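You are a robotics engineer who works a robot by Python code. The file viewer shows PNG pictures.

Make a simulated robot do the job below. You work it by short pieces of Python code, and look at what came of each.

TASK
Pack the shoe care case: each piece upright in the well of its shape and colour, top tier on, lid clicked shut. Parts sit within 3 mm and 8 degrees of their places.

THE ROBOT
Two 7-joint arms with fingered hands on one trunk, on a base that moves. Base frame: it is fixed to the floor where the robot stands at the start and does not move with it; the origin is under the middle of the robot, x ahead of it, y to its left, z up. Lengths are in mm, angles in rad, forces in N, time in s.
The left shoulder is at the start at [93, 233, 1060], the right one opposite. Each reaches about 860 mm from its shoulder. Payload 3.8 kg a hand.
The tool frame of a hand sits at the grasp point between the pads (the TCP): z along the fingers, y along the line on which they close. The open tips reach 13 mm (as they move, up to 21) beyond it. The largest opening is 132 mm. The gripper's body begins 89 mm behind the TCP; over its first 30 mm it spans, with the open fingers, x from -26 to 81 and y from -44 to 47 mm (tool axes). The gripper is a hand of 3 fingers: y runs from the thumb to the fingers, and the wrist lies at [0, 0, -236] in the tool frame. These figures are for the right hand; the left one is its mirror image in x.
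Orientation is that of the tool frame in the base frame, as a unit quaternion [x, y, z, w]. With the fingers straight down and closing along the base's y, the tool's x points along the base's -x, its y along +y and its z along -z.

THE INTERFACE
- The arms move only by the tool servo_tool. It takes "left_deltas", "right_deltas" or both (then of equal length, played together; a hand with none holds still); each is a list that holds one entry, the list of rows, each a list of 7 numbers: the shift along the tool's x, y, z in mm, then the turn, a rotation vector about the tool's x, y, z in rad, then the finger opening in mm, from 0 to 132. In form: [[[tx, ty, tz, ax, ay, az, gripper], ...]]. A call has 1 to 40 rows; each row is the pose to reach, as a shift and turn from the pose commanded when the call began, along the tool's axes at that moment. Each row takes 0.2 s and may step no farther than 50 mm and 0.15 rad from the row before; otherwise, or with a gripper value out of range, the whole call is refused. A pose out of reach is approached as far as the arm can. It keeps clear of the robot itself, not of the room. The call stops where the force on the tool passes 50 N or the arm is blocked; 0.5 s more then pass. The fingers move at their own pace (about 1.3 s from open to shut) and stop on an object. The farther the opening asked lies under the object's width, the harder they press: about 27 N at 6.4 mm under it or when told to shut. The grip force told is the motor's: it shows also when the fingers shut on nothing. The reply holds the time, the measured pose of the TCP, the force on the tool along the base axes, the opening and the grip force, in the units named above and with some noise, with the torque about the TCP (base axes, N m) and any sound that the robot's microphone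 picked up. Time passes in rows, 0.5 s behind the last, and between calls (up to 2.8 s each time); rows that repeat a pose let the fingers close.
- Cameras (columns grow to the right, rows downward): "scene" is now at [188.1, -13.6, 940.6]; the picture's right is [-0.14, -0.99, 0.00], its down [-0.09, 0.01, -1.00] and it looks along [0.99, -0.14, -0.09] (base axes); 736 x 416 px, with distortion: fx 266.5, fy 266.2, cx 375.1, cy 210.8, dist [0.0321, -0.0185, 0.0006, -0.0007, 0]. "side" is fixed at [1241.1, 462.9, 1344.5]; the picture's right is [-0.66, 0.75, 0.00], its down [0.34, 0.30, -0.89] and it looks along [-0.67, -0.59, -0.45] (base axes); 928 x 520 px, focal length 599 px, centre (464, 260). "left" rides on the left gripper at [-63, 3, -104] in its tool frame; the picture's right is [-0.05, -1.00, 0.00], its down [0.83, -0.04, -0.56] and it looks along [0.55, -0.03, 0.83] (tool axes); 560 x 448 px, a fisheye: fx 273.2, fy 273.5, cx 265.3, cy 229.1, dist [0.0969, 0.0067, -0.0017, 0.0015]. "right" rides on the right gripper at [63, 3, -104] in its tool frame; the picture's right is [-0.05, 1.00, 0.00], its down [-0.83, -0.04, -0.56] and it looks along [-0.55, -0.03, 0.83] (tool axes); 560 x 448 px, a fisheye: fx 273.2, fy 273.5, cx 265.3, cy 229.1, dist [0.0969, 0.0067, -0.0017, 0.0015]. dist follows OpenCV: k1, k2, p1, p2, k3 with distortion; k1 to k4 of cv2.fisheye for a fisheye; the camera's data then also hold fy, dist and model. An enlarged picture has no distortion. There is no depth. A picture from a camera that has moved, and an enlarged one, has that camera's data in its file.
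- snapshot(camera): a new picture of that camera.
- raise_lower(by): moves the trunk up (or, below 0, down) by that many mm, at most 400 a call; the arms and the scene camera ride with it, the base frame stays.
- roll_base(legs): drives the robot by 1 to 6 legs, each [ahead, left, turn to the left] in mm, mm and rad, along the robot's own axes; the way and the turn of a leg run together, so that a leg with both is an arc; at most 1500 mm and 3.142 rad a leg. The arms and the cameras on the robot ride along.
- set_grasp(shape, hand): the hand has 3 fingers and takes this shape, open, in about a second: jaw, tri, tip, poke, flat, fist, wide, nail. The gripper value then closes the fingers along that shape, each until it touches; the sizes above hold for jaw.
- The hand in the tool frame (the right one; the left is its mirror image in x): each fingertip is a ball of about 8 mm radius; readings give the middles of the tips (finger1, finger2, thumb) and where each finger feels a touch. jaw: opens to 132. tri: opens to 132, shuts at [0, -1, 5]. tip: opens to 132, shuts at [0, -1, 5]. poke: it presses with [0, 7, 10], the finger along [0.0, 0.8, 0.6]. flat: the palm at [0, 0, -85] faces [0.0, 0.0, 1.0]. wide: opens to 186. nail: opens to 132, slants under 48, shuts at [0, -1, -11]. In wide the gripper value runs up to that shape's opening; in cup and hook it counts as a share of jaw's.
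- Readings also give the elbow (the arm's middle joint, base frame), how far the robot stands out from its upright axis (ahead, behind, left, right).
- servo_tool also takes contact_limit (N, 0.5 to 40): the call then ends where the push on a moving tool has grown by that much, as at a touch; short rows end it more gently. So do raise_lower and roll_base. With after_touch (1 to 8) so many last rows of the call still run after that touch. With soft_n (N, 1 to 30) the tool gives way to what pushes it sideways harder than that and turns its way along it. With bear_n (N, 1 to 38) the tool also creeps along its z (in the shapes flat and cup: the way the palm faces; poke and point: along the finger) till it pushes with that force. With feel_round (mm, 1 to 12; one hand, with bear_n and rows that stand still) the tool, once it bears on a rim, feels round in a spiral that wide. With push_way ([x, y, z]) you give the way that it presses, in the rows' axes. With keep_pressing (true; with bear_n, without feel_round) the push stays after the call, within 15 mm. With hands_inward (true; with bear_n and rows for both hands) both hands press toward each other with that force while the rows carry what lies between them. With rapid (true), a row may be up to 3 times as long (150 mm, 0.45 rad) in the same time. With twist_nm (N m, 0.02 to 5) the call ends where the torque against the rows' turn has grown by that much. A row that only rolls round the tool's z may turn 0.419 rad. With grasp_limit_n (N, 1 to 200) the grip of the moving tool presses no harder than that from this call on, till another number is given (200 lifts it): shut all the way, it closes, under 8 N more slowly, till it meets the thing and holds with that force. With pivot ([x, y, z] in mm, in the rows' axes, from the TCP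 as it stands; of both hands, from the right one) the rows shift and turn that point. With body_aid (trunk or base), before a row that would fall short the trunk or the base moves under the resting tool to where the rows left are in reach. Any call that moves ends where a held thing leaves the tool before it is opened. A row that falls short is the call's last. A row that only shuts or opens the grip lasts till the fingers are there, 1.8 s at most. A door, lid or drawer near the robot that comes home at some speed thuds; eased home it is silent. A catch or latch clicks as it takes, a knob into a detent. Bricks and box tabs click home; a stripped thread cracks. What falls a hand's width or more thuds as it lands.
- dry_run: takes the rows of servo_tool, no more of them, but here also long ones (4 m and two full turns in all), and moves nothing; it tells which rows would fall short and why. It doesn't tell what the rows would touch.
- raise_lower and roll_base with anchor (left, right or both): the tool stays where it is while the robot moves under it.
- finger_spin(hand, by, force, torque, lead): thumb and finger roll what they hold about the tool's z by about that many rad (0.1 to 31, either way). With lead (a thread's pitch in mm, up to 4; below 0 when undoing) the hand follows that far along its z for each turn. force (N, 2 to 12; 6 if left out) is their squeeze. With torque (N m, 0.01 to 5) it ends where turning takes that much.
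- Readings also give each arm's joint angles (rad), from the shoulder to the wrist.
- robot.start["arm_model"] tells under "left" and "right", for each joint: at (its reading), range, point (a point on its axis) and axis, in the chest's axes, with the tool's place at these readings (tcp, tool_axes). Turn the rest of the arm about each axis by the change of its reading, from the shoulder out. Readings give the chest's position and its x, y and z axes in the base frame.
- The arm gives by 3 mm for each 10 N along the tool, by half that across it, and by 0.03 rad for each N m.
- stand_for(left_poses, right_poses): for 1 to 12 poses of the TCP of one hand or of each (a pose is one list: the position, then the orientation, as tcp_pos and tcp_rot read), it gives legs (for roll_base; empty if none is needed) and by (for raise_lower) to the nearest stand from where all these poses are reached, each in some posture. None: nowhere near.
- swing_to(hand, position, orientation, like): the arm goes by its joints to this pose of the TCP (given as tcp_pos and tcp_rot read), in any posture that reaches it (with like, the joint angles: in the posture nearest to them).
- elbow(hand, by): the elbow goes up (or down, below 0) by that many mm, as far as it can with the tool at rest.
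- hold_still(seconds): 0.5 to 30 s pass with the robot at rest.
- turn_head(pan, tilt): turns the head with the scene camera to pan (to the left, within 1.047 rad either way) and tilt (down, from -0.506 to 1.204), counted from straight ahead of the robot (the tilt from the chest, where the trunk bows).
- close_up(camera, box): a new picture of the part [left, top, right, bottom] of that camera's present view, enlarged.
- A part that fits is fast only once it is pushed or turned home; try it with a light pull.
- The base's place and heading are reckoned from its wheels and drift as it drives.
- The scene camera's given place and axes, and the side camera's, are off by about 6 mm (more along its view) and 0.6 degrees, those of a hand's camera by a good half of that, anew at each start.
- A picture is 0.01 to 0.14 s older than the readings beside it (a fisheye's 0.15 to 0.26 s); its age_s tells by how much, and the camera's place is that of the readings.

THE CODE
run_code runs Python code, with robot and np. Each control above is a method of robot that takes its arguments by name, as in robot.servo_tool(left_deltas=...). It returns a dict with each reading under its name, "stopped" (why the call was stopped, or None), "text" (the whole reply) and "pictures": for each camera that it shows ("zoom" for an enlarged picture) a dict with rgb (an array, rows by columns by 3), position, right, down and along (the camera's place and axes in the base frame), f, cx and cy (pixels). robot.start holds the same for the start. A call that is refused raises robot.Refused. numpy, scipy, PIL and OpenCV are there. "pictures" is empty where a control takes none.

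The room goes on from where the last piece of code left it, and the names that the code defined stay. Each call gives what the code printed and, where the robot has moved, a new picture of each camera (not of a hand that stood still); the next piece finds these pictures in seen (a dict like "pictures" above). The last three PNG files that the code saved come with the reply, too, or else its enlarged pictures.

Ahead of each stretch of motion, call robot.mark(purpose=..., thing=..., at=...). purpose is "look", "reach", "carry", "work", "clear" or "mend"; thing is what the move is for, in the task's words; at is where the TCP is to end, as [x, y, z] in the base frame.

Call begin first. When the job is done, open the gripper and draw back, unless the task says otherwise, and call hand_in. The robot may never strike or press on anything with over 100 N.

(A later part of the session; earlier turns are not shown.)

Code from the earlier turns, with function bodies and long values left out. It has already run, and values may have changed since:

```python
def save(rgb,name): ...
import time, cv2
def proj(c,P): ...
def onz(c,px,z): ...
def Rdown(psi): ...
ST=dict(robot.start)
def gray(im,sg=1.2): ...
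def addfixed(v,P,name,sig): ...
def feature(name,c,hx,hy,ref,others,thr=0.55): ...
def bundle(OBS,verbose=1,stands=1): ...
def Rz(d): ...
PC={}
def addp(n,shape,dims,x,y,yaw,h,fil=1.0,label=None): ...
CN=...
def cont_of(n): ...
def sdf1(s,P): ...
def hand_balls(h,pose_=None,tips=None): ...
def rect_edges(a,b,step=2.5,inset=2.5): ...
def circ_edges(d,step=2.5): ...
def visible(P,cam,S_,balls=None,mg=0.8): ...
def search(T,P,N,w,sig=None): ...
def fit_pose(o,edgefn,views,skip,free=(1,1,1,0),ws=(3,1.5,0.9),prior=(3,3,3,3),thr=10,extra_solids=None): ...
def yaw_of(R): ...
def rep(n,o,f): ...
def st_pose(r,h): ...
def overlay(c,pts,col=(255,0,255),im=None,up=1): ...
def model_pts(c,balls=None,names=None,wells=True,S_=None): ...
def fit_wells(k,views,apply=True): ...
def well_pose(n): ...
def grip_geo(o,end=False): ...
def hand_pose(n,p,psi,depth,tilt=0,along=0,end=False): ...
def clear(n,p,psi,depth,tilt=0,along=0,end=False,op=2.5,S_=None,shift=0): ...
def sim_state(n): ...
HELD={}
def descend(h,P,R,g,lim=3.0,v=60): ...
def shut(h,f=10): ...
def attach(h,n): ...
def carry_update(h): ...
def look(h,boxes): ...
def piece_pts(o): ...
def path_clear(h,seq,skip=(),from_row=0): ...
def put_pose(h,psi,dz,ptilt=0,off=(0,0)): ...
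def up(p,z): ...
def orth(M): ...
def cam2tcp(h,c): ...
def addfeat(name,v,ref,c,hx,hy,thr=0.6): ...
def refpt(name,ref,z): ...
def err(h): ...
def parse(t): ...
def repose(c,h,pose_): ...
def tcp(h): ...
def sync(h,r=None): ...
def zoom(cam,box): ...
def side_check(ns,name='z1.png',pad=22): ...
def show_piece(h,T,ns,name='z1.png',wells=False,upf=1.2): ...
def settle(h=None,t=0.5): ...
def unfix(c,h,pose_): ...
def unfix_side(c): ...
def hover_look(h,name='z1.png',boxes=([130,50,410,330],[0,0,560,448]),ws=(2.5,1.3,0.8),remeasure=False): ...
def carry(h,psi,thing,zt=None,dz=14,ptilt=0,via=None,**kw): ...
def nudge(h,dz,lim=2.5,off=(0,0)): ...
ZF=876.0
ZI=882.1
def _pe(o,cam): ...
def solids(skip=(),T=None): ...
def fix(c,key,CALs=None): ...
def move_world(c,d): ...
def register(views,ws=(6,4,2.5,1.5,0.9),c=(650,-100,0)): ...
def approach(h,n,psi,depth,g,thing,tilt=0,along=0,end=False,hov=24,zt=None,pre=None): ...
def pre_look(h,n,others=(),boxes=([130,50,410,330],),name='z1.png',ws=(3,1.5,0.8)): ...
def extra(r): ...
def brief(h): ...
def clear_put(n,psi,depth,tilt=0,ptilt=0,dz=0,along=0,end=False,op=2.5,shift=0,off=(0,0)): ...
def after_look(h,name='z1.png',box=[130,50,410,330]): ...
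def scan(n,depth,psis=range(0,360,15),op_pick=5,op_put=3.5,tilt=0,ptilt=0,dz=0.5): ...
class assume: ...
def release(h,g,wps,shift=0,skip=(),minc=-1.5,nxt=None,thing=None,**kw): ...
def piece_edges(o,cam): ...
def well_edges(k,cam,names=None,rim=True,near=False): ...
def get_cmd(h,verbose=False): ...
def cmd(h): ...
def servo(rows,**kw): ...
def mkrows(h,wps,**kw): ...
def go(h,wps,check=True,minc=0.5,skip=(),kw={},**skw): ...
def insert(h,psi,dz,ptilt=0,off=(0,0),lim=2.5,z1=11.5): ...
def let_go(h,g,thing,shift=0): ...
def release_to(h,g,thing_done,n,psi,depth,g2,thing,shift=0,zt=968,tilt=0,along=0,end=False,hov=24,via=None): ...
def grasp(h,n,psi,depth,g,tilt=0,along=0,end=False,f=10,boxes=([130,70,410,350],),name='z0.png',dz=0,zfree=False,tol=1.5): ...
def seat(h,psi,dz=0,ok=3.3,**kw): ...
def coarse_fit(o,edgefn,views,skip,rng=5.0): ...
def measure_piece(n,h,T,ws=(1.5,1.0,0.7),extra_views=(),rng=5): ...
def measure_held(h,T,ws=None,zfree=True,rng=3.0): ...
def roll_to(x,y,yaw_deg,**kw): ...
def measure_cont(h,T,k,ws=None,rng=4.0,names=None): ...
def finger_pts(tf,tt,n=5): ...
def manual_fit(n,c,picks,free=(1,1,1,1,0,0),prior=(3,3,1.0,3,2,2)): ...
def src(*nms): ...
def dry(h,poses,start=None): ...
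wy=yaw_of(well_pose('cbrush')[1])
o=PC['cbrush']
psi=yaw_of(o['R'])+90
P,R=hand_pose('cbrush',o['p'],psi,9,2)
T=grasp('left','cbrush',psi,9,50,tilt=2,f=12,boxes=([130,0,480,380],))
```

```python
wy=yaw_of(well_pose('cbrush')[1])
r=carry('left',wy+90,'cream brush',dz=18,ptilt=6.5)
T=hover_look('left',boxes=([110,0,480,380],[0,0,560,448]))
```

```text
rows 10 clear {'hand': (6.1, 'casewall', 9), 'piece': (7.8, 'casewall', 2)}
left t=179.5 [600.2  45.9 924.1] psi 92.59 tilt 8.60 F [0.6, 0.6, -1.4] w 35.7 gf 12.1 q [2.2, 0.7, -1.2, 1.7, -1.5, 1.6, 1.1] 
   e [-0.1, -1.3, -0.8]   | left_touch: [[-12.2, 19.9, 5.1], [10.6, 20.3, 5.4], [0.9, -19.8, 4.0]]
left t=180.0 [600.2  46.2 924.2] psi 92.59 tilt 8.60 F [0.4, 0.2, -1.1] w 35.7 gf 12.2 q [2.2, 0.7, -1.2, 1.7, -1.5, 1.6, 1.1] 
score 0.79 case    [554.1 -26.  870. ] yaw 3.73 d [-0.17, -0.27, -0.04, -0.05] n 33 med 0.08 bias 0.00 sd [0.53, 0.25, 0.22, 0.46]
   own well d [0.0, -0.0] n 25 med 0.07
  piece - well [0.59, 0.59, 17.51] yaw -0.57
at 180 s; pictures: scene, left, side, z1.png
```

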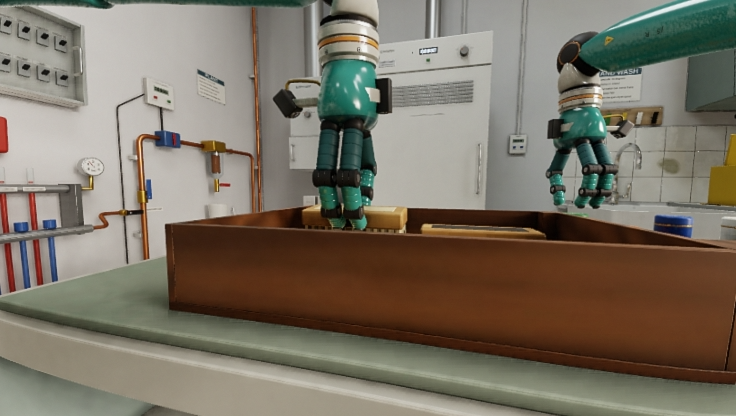

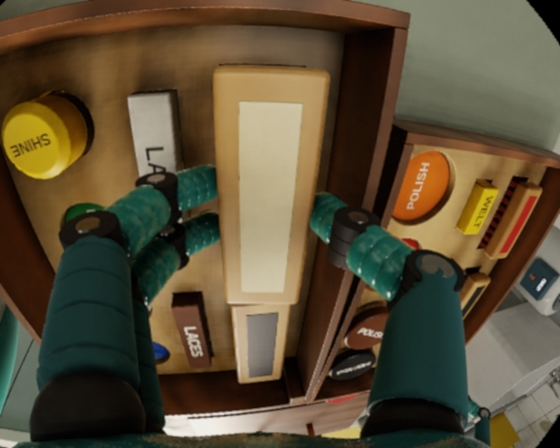

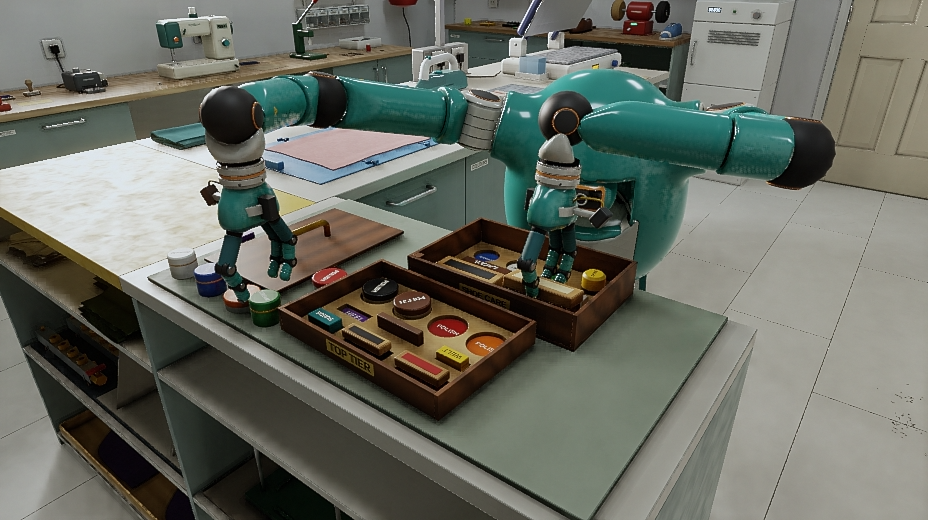

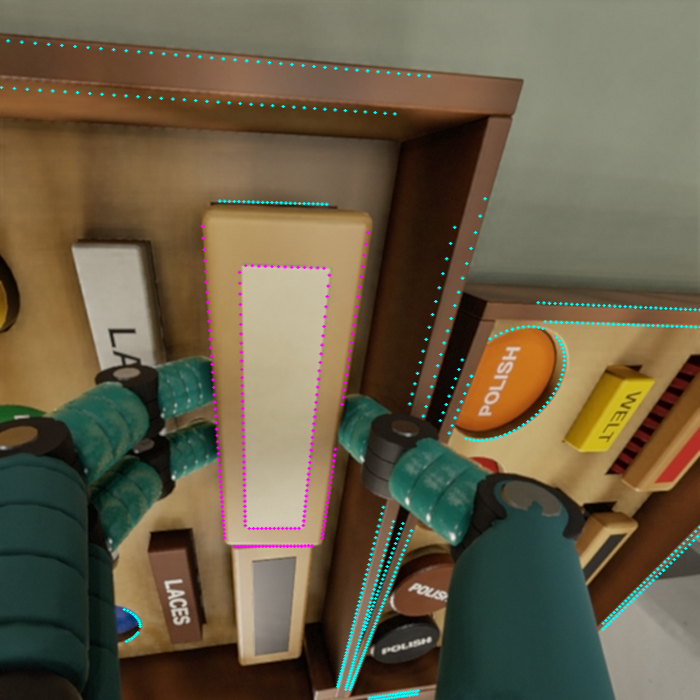

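```python
c=fix(zoom('left',[205,30,345,110]),'left'); wp,wR=well_pose('cbrush')
cor=[wp+wR@[sx*21.1,58.5,ZI-ZF] for sx in(-1,1)]
im=np.ascontiguousarray(c['rgb'].copy()); im=(255*(im/255.)**0.7).astype(np.uint8)
for q in cor:
    u,v=proj(c,q); print(u,v); cv2.drawMarker(im,(int(round(u)),int(round(v))),(0,255,255),cv2.MARKER_CROSS,9,1)
print(im.shape, np.linalg.norm(np.array(proj(c,cor[0]))-proj(c,cor[1]))/42.2)
save(im,'z1.png')
```

```text
55.047569694167464 263.43686432256345
382.5900410199834 273.2524469500413
(560, 560, 3) 7.765154309532718
at 180 s; pictures: z1.png
```

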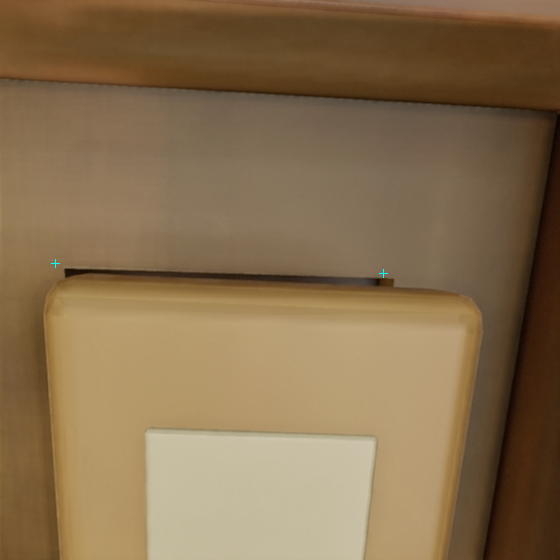

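```python
a=onz(c,np.array([65,268.5]),ZI); b=onz(c,np.array([394,279.]),ZI); d=(a+b)/2-(cor[0]+cor[1])/2; print(d, np.linalg.norm(a-b))
CN['case']['p'][:2]+=d[:2]
for n in CN['case']['wells']:
    if PC[n].get('placed'): PC[n]['p'],PC[n]['R']=well_pose(n)
wy=yaw_of(well_pose('cbrush')[1])
r=insert('left',wy+90,1,ptilt=6.5); print(r['stopped'])
settle('left'); T=look('left',([110,0,480,380],)); save(T[0]['rgb'],'z0.png'); side_check(['cbrush'])
```

```text
[ 1.4 -0.5  0. ] 42.61855803898396
  piece - well [-0.81, 1.13, 17.51] yaw -0.57
left t=182.0 [600.4  45.4 907.8] psi 93.24 tilt 8.44 F [-0.6, -0.6, 0.8] w 35.8 gf 11.9 q [2.2, 0.7, -1.2, 1.7, -1.5, 1.6, 1.1] STOP: stopped in row 6 (left hand): the force on the tool changed by as much as was asked; the c
   | left_touch: [[-12.0, 19.8, 4.7], [12.1, 20.5, 5.4], [-0.3, -20.4, 3.9]]
  piece - well [-0.76, 0.35, 1.1] yaw 0.09
stopped in row 6 (left hand): the force on the tool changed by as much as was asked; the commanded pose now lies on the row's line, as far along as the tool got
left t=182.6 [600.4  45.3 907.8] psi 93.24 tilt 8.44 F [0.6, 0.0, 0.9] w 35.8 gf 12.1 q [2.2, 0.7, -1.2, 1.7, -1.5, 1.6, 1.1]
at 183 s; pictures: scene, left, side, z0.png, z1.png
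```

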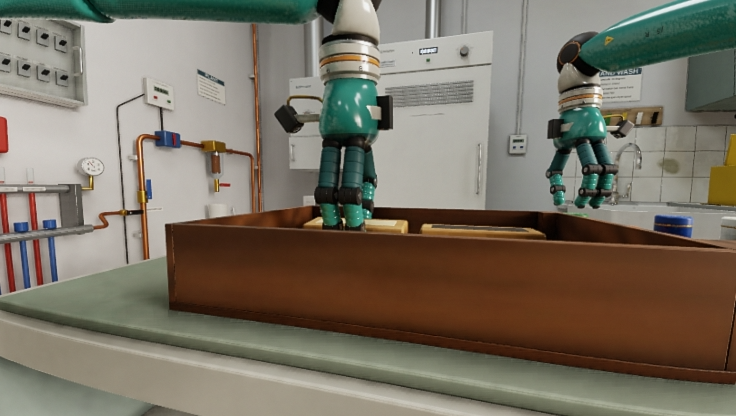

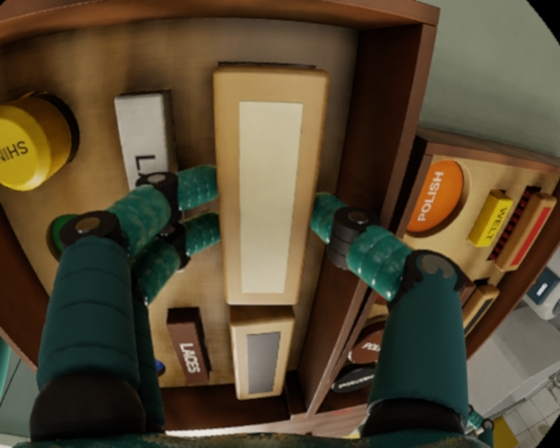

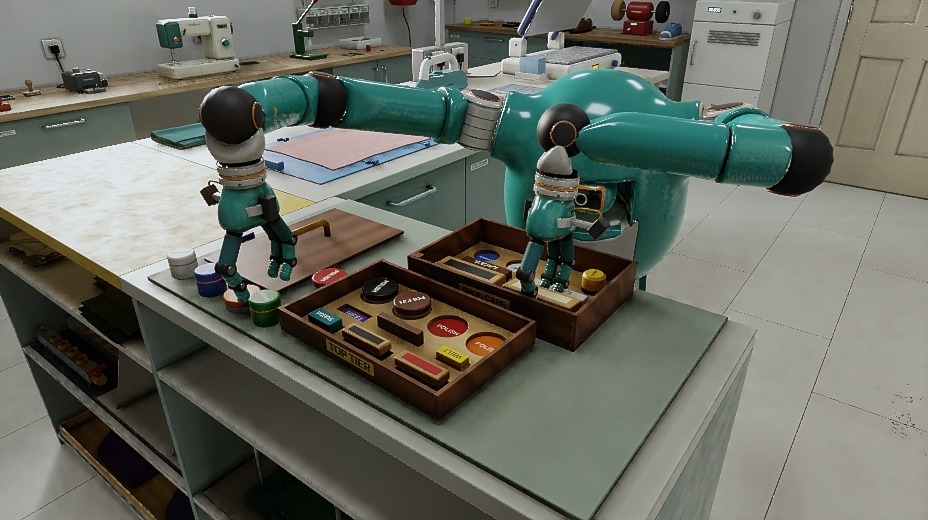

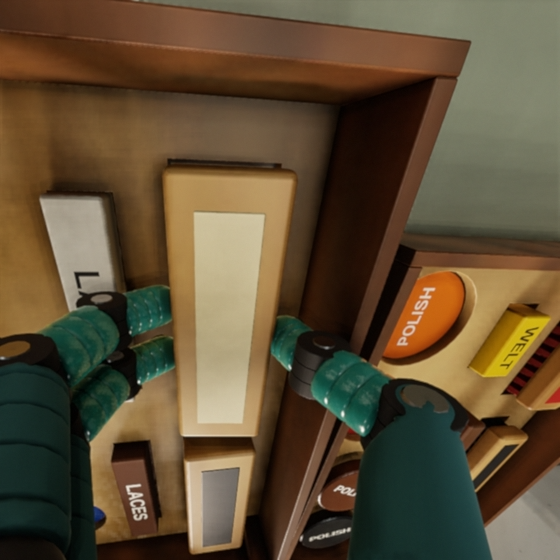

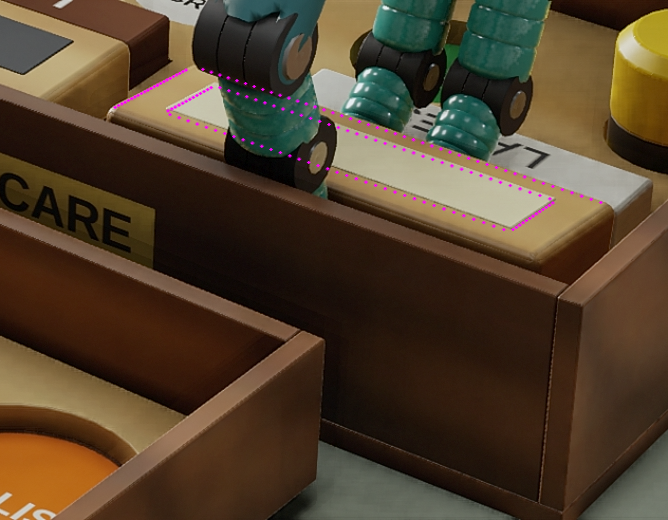

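```python
m=let_go('left',45,'cream brush',shift=1)
p1,R1=cmd('left'); robot.mark(purpose="clear",thing="cream brush",at=[500,290,995])
go('left',[(up(p1,985),None,None),(np.array([500,290,995.]),Rdown(105),52)],skip=(m,),minc=-2.5)
side_check(['cbrush','bbrush'],'z2.png')
T=look('right',([130,50,410,330],)); measure_piece('green','right',T); show_piece('right',T,['green'],'z1.png')
print(tcp('right')[0],cmd('right')[0])
```

```text
left t=183.4 [598.8  45.6 908.3] psi 93.08 tilt 8.44 F [-1.2, -0.4, 0.0] w 41.4 gf 0.1 q [2.2, 0.7, -1.2, 1.7, -1.5, 1.6, 1.1] 
   e [-1.1, 0.4, -0.9]   | left_touch: [-, -, [-0.4, -46.6, -12.0]]
rows 12 clear {'hand': (0.8, 'wlace', 0)}
left t=186.2 [498.2 290.  994. ] psi 104.95 tilt 0.23 F [1.0, -1.4, 0.6] w 50.9 gf 0.0 q [2.1, 1.3, -1.1, 1.7, -1.3, 1.9, 0.8] 
   e [-1.8, 0.0, -1.0]coarse [-0.2  0. ] green   [ 866.7 -255.6  870. ] yaw -0.25 d [-0.37, -0.25, 0.0, 0.0] n 49 med 0.10 bias 0.07 sd [0.13, 0.14]
[ 868.2 -253.8  936. ] [ 869.4 -253.3  935.6]
at 186 s; pictures: scene, left, side, z2.png, z1.png
```

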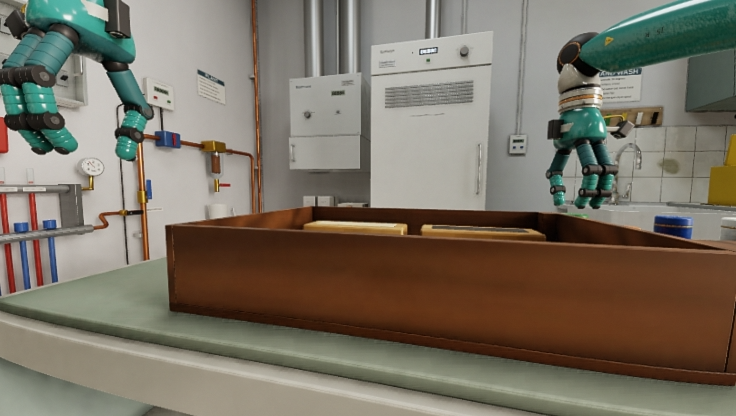

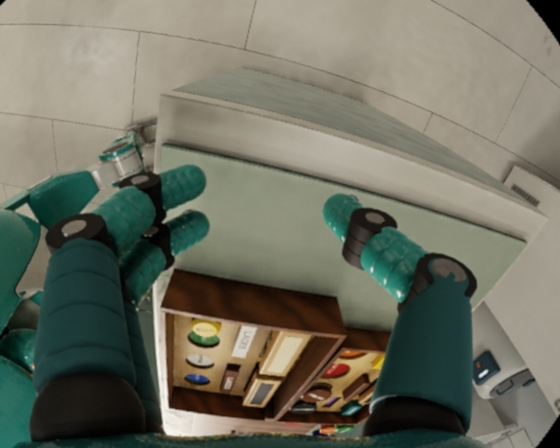

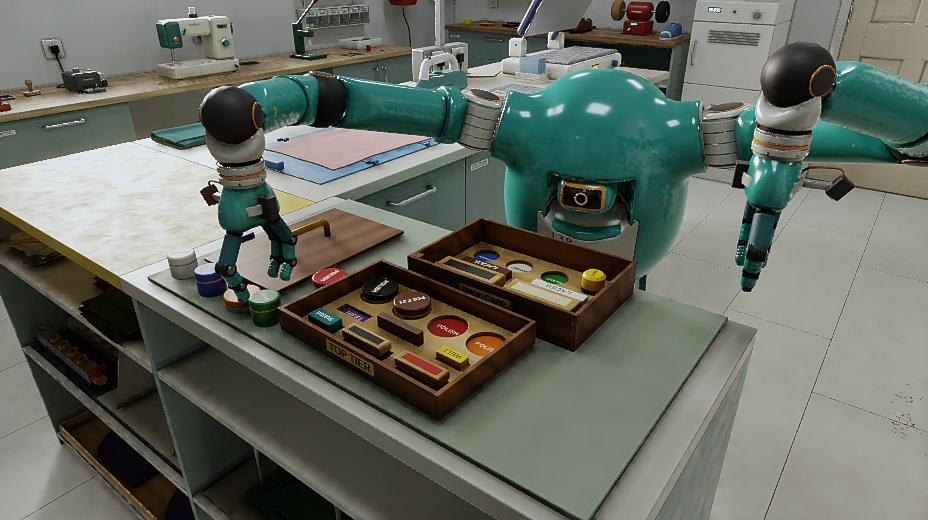

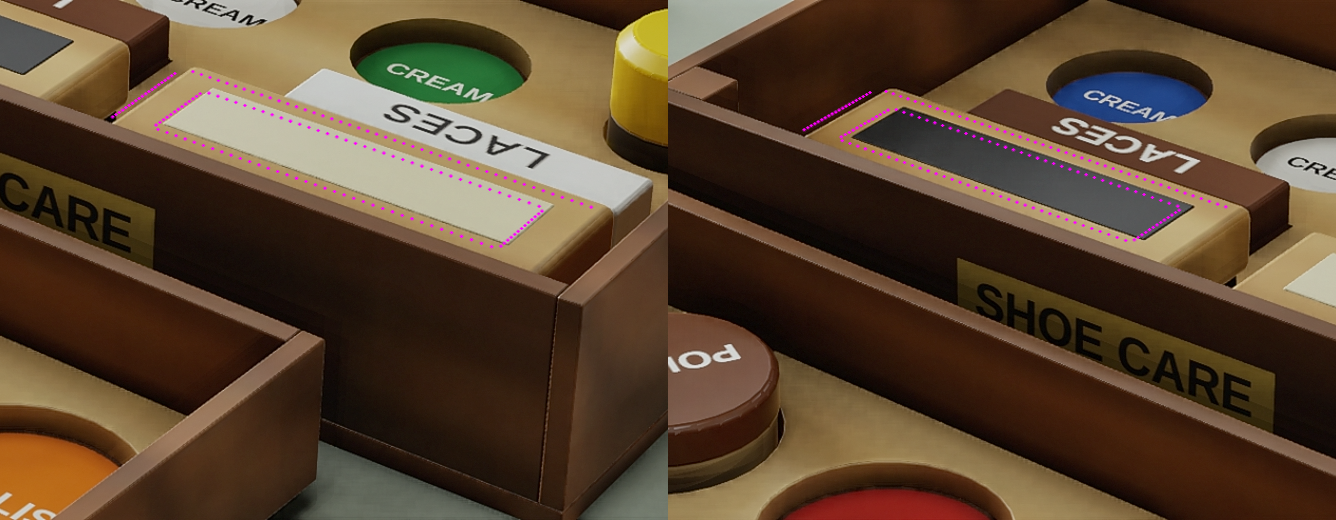

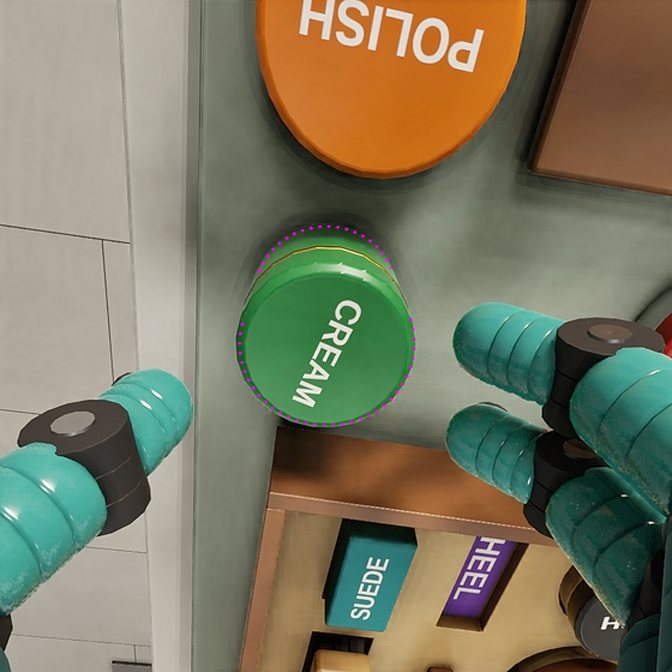

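```python
P,R=hand_pose('green',PC['green']['p'],105,8); robot.mark(purpose="reach",thing="green cream jar",at=P.tolist())
T=grasp('right','green',105,8,55,f=10,boxes=([150,90,390,330],))
print(ST['right_touch'])
tp=np.array(ST['right_touch'])[:,:2]
A=np.c_[2*tp,np.ones(3)]; s=np.linalg.solve(A,(tp**2).sum(1)); print('touch circle',s[:2],2*np.sqrt(s[2]+s[0]**2+s[1]**2))
show_piece('right',T,['green'],'z0.png',upf=1.4)
```

```text
target [ 867.6 -255.3  907.8] {'f': (19.1, 'orange'), 't': (37.2, 'tierwall'), 'fZ': (24.6, 'mat'), 'tZ': (24.6, 'mat')}
right t=187.8 [ 867.7 -256.2  909.8] psi 104.70 tilt 0.36 F [-1.4, 0.3, 0.4] w 54.0 gf 0.1 q [2.0, 1.4, -1.4, 1.2, -1.4, 1.6, 0.4] 
   e [0.1, -0.9, 2.0]right t=189.6 [ 866.5 -255.4  905.6] psi 104.70 tilt 0.36 F [1.4, -0.3, -0.2] w 37.7 gf 10.0 q [2.0, 1.4, -1.4, 1.2, -1.4, 1.6, 0.4] 
   e [-1.1, -0.1, -0.6]   | right_touch: [[9.1, 19.0, 3.9], [-9.8, 19.9, 5.7], [0.7, -22.9, 4.0]]
   tips [[11.9, 25.8, 6.1], [-12.1, 25.2, 5.2], [-0.6, -28.2, 3.9]]
green   [ 866.6 -256.4  871.4] yaw -0.25 d [0.02, 0.16, 0.0, -0.09] n 45 med 0.11 bias -0.01 sd [0.14, 0.18, 0.33]
  score 0.65 in tool [1.12, 0.01, 34.18] rel yaw 104.95
   depth 11.3
[[9.1, 19.0, 3.9], [-9.8, 19.9, 5.7], [0.7, -22.9, 4.0]]
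touch circle [-1.3 -0.7] 44.57144874587853
at 190 s; pictures: scene, right, side, z0.png
```

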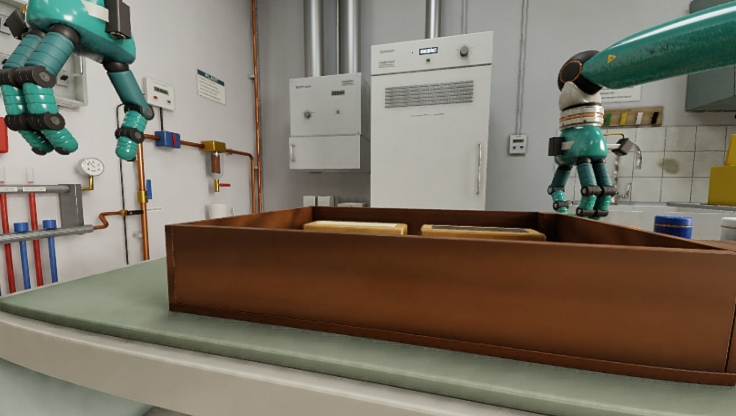

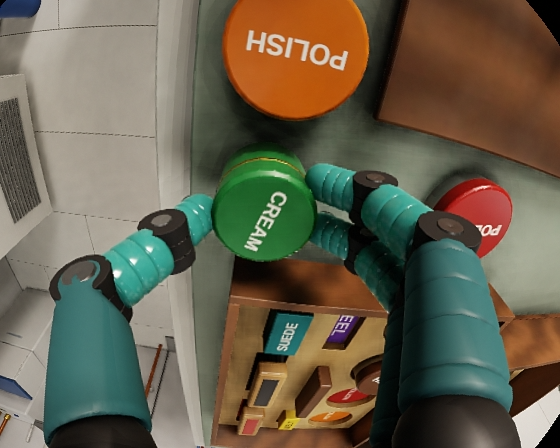

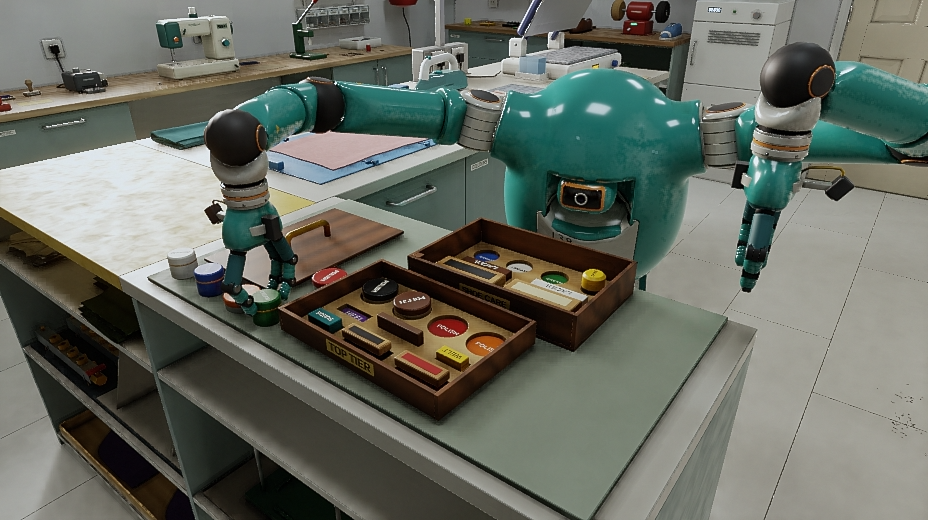

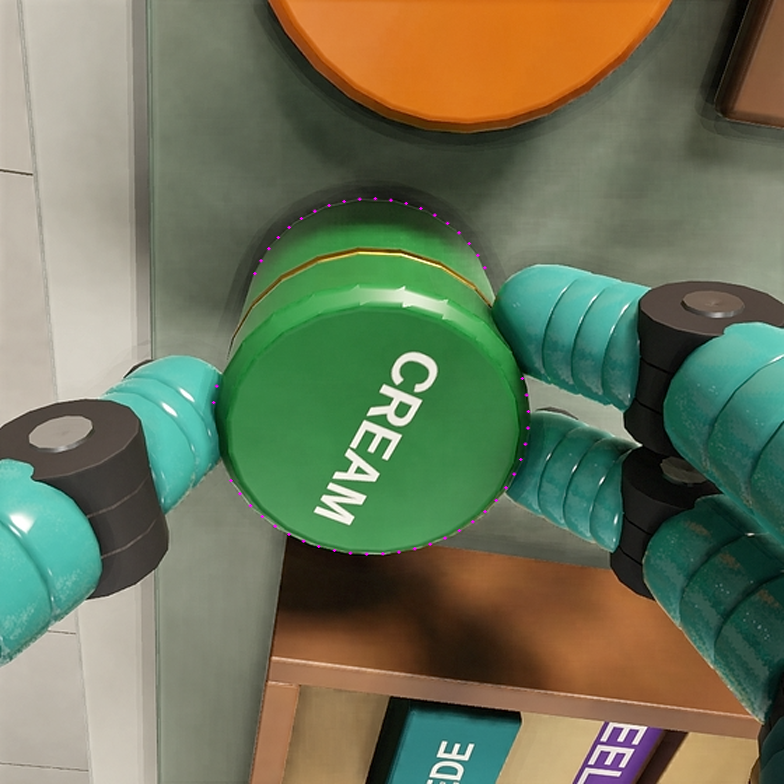

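```python
o=PC['green']; vw=[(T,hand_balls('right'))]
for D,hh in ((43,40.8),(43.4,40.8),(43.4,41.5),(43.8,40.8),(43.8,41.5),(43.4,42.2),(43.0,42.2)):
    o['dims']=[D,D]; o['h']=hh; o['p']=np.array([866.6,-255.9,870.]); f=fit_pose(o,lambda cam:piece_edges(o,cam),vw,('green',),free=(1,1,0,0),ws=(1.2,0.8,0.6)); print(D,hh,end=' '); rep('green',o,f)
save(np.zeros((8,8,3),np.uint8),'a.png')
```

```text
43 40.8 green   [ 866.8 -256.   870. ] yaw -0.25 d [0.17, -0.1, 0.0, 0.0] n 43 med 0.09 bias -0.02 sd [0.13, 0.13]
43.4 40.8 green   [ 866.4 -255.8  870. ] yaw -0.25 d [-0.22, 0.11, 0.0, 0.0] n 43 med 0.12 bias 0.06 sd [0.13, 0.14]
43.4 41.5 green   [ 866.5 -255.8  870. ] yaw -0.25 d [-0.09, 0.07, 0.0, 0.0] n 43 med 0.09 bias -0.01 sd [0.13, 0.13]
43.8 40.8 green   [ 866.4 -255.6  870. ] yaw -0.25 d [-0.18, 0.31, 0.0, 0.0] n 40 med 0.08 bias -0.01 sd [0.14, 0.14]
43.8 41.5 green   [ 866.4 -255.6  870. ] yaw -0.25 d [-0.16, 0.27, 0.0, 0.0] n 40 med 0.09 bias -0.08 sd [0.14, 0.15]
43.4 42.2 green   [ 866.6 -255.8  870. ] yaw -0.25 d [-0.04, 0.06, 0.0, 0.0] n 40 med 0.11 bias -0.06 sd [0.14, 0.15]
43.0 42.2 green   [ 866.6 -256.1  870. ] yaw -0.25 d [-0.03, -0.19, 0.0, 0.0] n 43 med 0.11 bias -0.05 sd [0.13, 0.14]
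at 190 s; pictures: a.png
```

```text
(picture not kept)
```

```python
for n in('green','white','blue'): PC[n]['dims']=[43.5,43.5]; PC[n]['h']=41.2
o['p']=np.array([866.5,-255.8,870.]); attach('right','green'); print(HELD['right']['p'])
for psi in (180,185,190,195,200,205,210): print(psi,clear_put('green',psi,10,dz=0,op=4.5))
r=carry('right',192,'green cream jar',dz=16)
T=hover_look('right',boxes=([130,50,410,330],[0,0,560,448]))
```

```text
[ 0.5 -0.1 35.6]
180 {'f': (18.2, 'casewall'), 't': (7.1, 'shine'), 'fZ': (16.9, 'caseinsert'), 'tZ': (16.9, 'caseinsert')}
185 {'f': (22.3, 'casewall'), 't': (7.0, 'shine'), 'fZ': (16.9, 'caseinsert'), 'tZ': (16.9, 'caseinsert')}
190 {'f': (25.3, 'casewall'), 't': (7.4, 'shine'), 'fZ': (16.9, 'caseinsert'), 'tZ': (16.9, 'caseinsert')}
195 {'f': (23.9, 'wlace'), 't': (8.3, 'shine'), 'fZ': (16.9, 'caseinsert'), 'tZ': (16.9, 'caseinsert')}
200 {'f': (21.2, 'wlace'), 't': (9.7, 'shine'), 'fZ': (16.9, 'caseinsert'), 'tZ': (16.9, 'caseinsert')}
205 {'f': (18.6, 'wlace'), 't': (11.6, 'shine'), 'fZ': (16.9, 'caseinsert'), 'tZ': (16.9, 'caseinsert')}
210 {'f': (16.1, 'wlace'), 't': (13.6, 'casewall'), 'fZ': (16.9, 'caseinsert'), 'tZ': (16.9, 'caseinsert')}
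rows 18 clear {'hand': (17.0, 'shine', 17), 'piece': (13.6, 'orange', 0)}
right t=193.5 [500.1   3.1 927.5] psi -167.95 tilt 0.32 F [-0.3, 0.9, -1.7] w 36.8 gf 9.6 q [2.2, 0.9, -1.3, 2.1, -1.3, 1.6, 0.3] 
   e [-0.9, -1.5, -0.1]   | right_touch: [[9.3, 19.0, 5.4], [-10.3, 19.2, 4.7], [1.2, -22.4, 3.9]]
right t=194.0 [500.3   3.1 927.8] psi -167.95 tilt 0.32 F [-0.8, 0.0, -1.1] w 36.8 gf 10.3 q [2.2, 0.9, -1.3, 2.1, -1.3, 1.6, 0.3] 
score 0.66 case    [554.9 -26.2 870.6] yaw 3.62 d [0.0, 0.12, -0.11, 0.59] n 48 med 0.10 bias -0.00 sd [0.14, 0.23, 0.11, 0.33]
   own well d [-0.03, 0.12] n 18 med 0.04
  piece - well [-0.32, -1.98, 15.61] yaw 83.47
at 194 s; pictures: scene, right, side, z1.png
```

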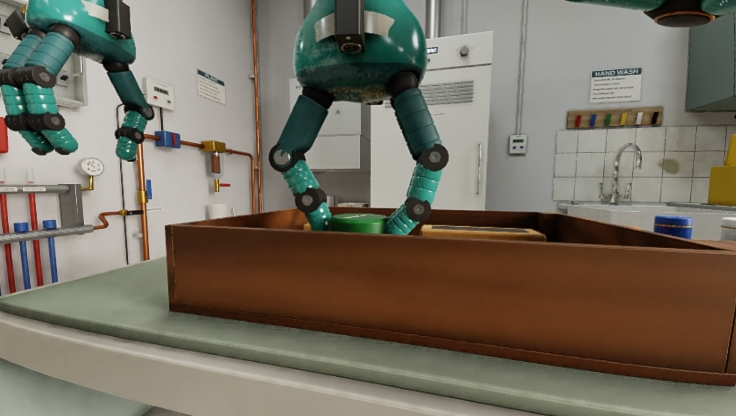

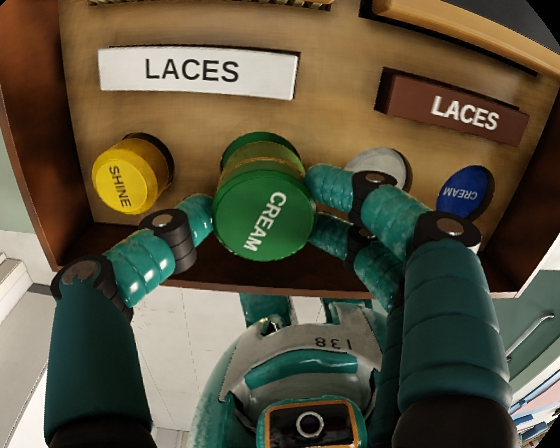

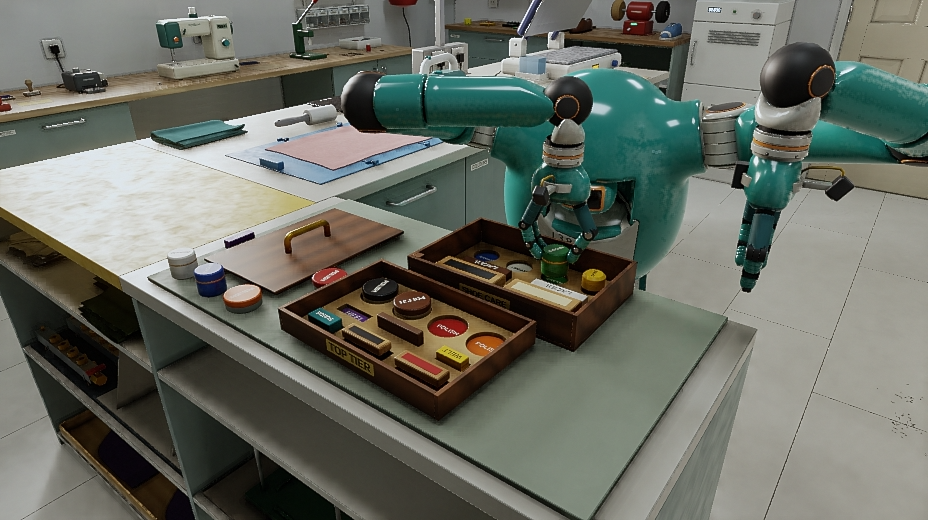

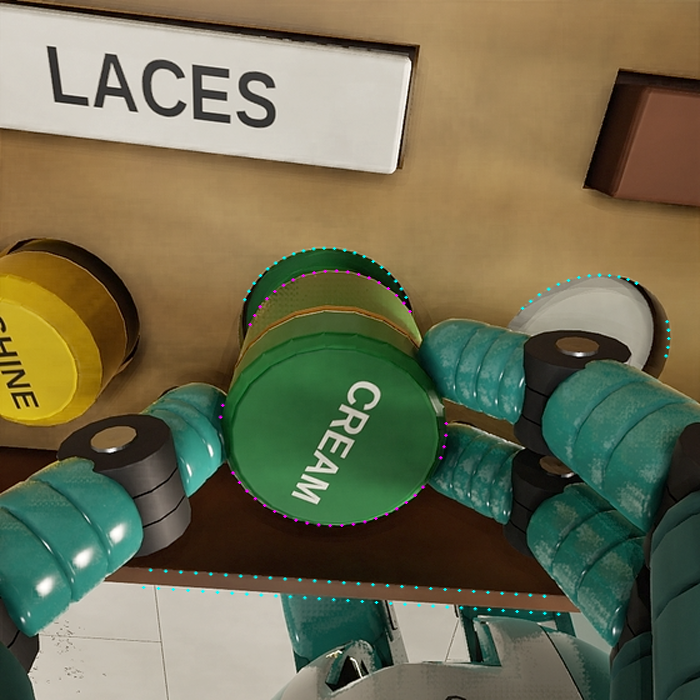

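```python
r=insert('right',192,0); print(r['stopped']); e=err('right')
if e[2]<3.3:
    m=let_go('right',47,'green cream jar')
    for psi in (184,195,205,215,225): print(psi,clear('white',PC['white']['p'],psi,9,op=6),clear_put('white',psi,9,op=4))
side_check(['green'])
```

```text
piece - well [-0.32, -1.98, 15.61] yaw 83.47
right t=195.7 [499.5   5.2 912.8] psi -167.95 tilt 0.32 F [0.5, -0.1, -0.6] w 36.8 gf 9.8 q [2.2, 0.9, -1.3, 2.1, -1.3, 1.6, 0.4] 
   e [-1.0, 0.0, 0.6]   | right_touch: [[8.7, 19.4, 4.4], [-10.0, 20.3, 5.5], [1.6, -22.0, 3.5]]
  piece - well [-0.99, 0.17, 0.61] yaw 83.47
None
  piece - well [-0.99, 0.17, 0.61] yaw 83.47
right t=196.9 [499.4   5.  912.9] psi -167.95 tilt 0.32 F [0.0, 0.5, -0.5] w 46.7 gf 0.1 q [2.2, 0.9, -1.3, 2.1, -1.3, 1.6, 0.4] 
   e [-1.2, -0.2, 0.7]184 {'f': (33.2, 'lid'), 't': (19.2, 'blue'), 'fZ': (24.0, 'mat'), 'tZ': (24.0, 'mat')} {'f': (21.6, 'casewall'), 't': (1.8, 'green'), 'fZ': (17.9, 'caseinsert'), 'tZ': (17.9, 'caseinsert')}
195 {'f': (38.6, 'lid'), 't': (21.3, 'blue'), 'fZ': (24.0, 'mat'), 'tZ': (24.0, 'mat')} {'f': (19.9, 'blace'), 't': (3.2, 'green'), 'fZ': (17.9, 'caseinsert'), 'tZ': (17.9, 'caseinsert')}
205 {'f': (43.4, 'lid'), 't': (25.1, 'blue'), 'fZ': (24.0, 'mat'), 'tZ': (24.0, 'mat')} {'f': (15.9, 'blace'), 't': (6.4, 'green'), 'fZ': (17.9, 'caseinsert'), 'tZ': (17.9, 'caseinsert')}
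215 {'f': (47.9, 'lid'), 't': (21.7, 'lid'), 'fZ': (24.0, 'mat'), 'tZ': (24.0, 'mat')} {'f': (12.7, 'blace'), 't': (10.8, 'casewall'), 'fZ': (17.9, 'caseinsert'), 'tZ': (17.9, 'caseinsert')}
225 {'f': (52.2, 'lid'), 't': (18.6, 'lid'), 'fZ': (24.0, 'mat'), 'tZ': (24.0, 'mat')} {'f': (10.3, 'blace'), 't': (5.3, 'casewall'), 'fZ': (17.9, 'caseinsert'), 'tZ': (17.9, 'caseinsert')}
at 197 s; pictures: scene, right, side, z1.png
```

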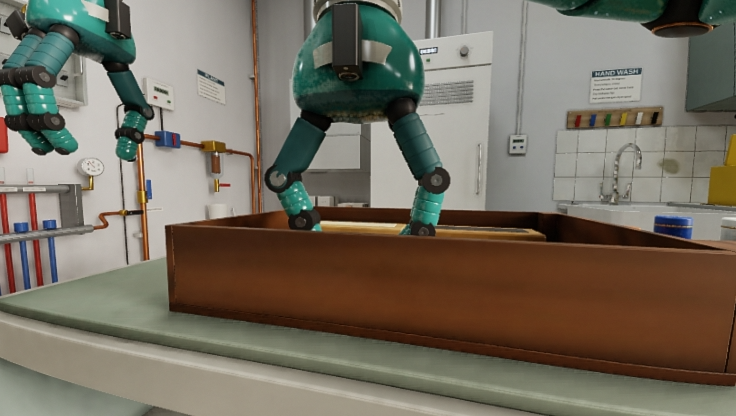

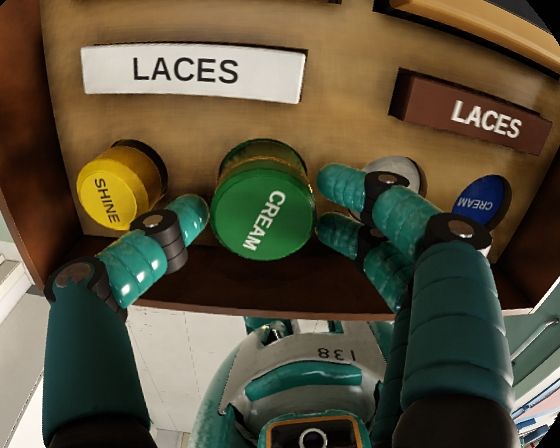

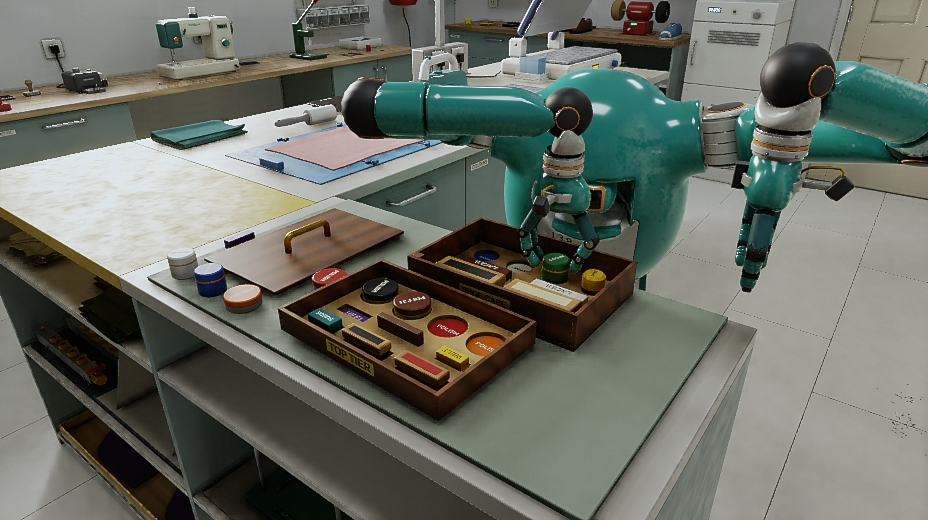

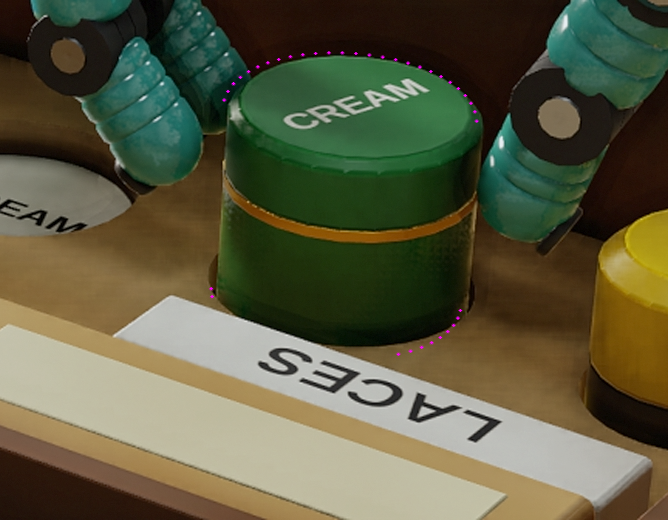

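```python
def leave_to(h,done,n,psi,depth,g2,thing,zt=968,tilt=0,along=0,end=False,hov=24,via=None,minc=-2.5):
    o=PC[n]; P,R=hand_pose(n,o['p'],psi,depth,tilt,along,end); p1,R1=cmd(h); robot.mark(purpose="reach",thing=thing,at=P.tolist())
    return go(h,[(up(p1,zt),None,None)]+(via or [])+[(up(P,zt),R,g2),(up(P,o['p'][2]+o['h']+hov),None,None)],skip=(done,),minc=minc)
for n in('white','blue'): PC[n]['p'][:2]+=[-2.5,-2.5]
PC['orange']['p'][:2]+=[-2.0,-2.5]
r=leave_to('right','green','white',195,9,55,'white cream jar',zt=965,hov=25)
T=pre_look('right','white',['blue','heel'],boxes=([130,50,410,330],))
```

```text
rows 21 clear {'hand': (9.4, 'shine', 0)}
right t=201.4 [ 872.7 -489.3  935.2] psi -165.30 tilt 0.00 F [0.5, 0.6, 0.3] w 54.7 gf 0.0 q [1.9, 1.6, -1.2, 0.9, -1.4, 1.7, -1.7] 
   e [-1.9, -0.4, -1.0]right t=201.9 [ 872.8 -488.9  935.7] psi -165.30 tilt 0.00 F [-0.1, 0.5, -0.4] w 54.7 gf 0.0 q [1.9, 1.6, -1.2, 0.9, -1.4, 1.7, -1.7] 
coarse [3.8 2. ] white   [ 878.8 -487.8  870. ] yaw -0.25 d [0.19, 0.01, 0.0, 0.0] n 52 med 0.05 bias 0.03 sd [0.11, 0.1]
at 202 s; pictures: scene, right, side, z1.png
```

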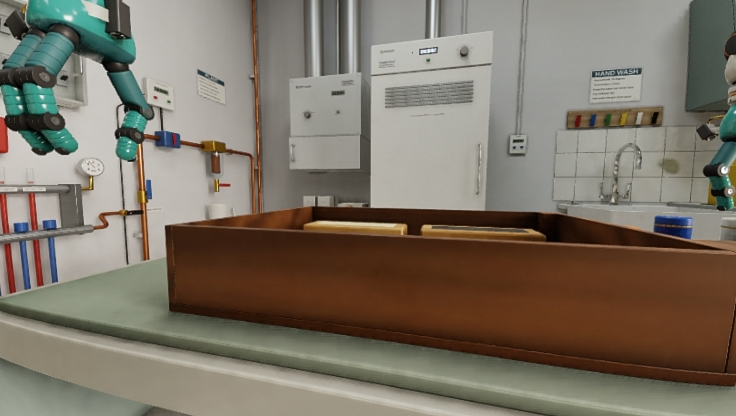

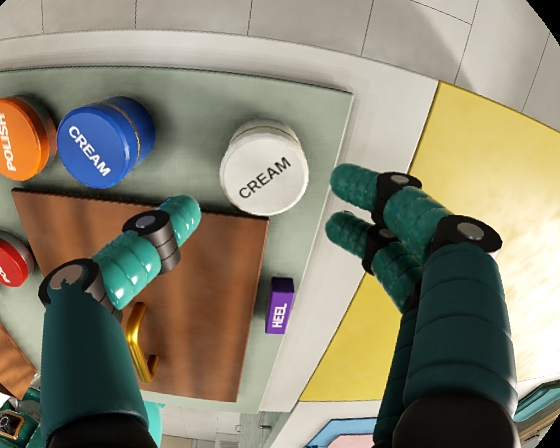

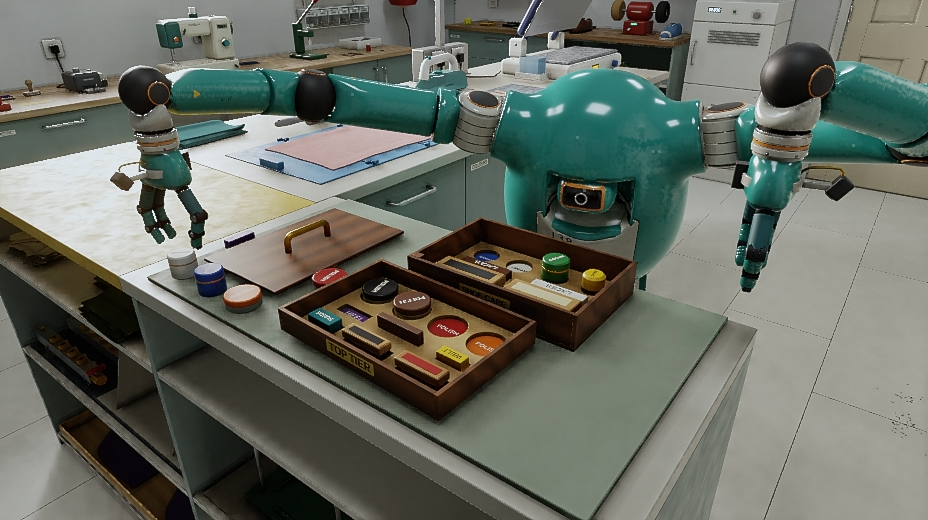

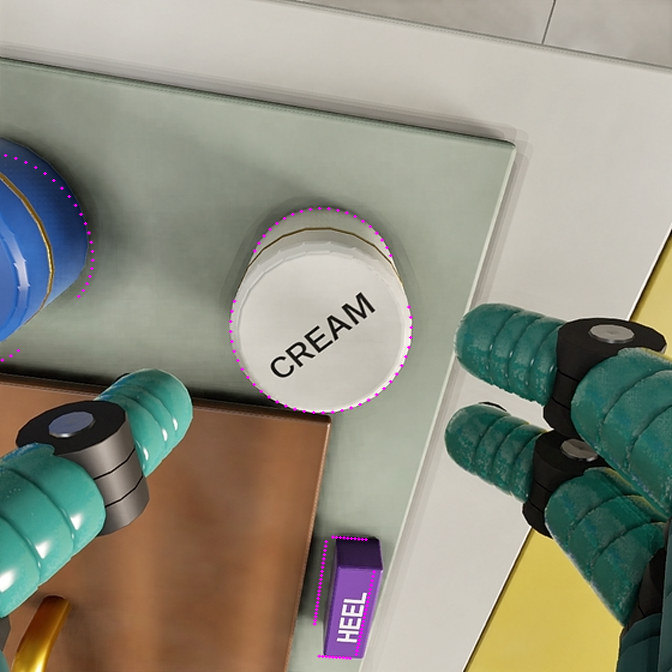

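```python
VL={}
VL['w_hover']=(look('right',([220,250,340,370],[90,270,210,400],[0,150,330,448])),hand_balls('right'))
T2=VL['w_hover'][0]
try:
    measure_piece('heel','right',T2[:1],rng=7)
except Exception as e: print(e)
save(np.hstack([overlay(T2[0],model_pts(T2[0],hand_balls('right'),['heel'],False),up=1.0),T2[1]['rgb']]),'z1.png')
P,R=hand_pose('white',PC['white']['p'],195,9); robot.mark(purpose="reach",thing="white cream jar",at=P.tolist())
T=grasp('right','white',195,9,55,f=10,boxes=([150,90,390,330],),tol=2.5)
print(ST['right_touch'])
VL['w_grasp']=(look('right',([220,270,340,390],[90,270,210,400],[0,150,330,448])),hand_balls('right'))
```

```text
coarse [-1.6 -1.2] heel    [ 754.2 -525.4  870. ] yaw 95.99 d [0.21, 0.04, -0.01, 0.0] n 64 med 0.06 bias -0.05 sd [0.17, 0.09, 0.33]
target [ 878.6 -486.9  907.2] {'f': (39.8, 'lid'), 't': (19.0, 'blue'), 'fZ': (24.0, 'mat'), 'tZ': (24.0, 'mat')}
right t=203.6 [ 878.8 -486.1  907.7] psi -165.30 tilt 0.00 F [0.4, 0.4, 0.2] w 54.7 gf 0.0 q [1.8, 1.6, -1.2, 0.9, -1.4, 1.7, -1.7] 
   e [0.2, 0.8, 0.5]right t=205.2 [ 878.7 -486.3  907.5] psi -165.30 tilt 0.00 F [0.0, 0.1, 0.1] w 36.8 gf 10.2 q [1.8, 1.6, -1.2, 0.9, -1.4, 1.7, -1.7] 
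   e [0.3, 0.8, 0.3]   | right_touch: [[9.6, 19.8, 5.0], [-9.4, 21.6, 5.1], [-0.4, -20.7, 4.0]]
   tips [[12.2, 26.1, 5.1], [-13.4, 25.9, 5.0], [0.1, -26.7, 3.8]]
white   [ 879.6 -487.5  871.2] yaw -0.25 d [-0.02, -0.12, 0.0, -0.32] n 41 med 0.06 bias -0.04 sd [0.18, 0.14, 0.3]
  score 0.85 in tool [0.57, 1.39, 36.32] rel yaw -165.04
   depth 9.6
[[9.6, 19.8, 5.0], [-9.4, 21.6, 5.1], [-0.4, -20.7, 4.0]]
at 205 s; pictures: scene, right, side, z1.png, z0.png
```

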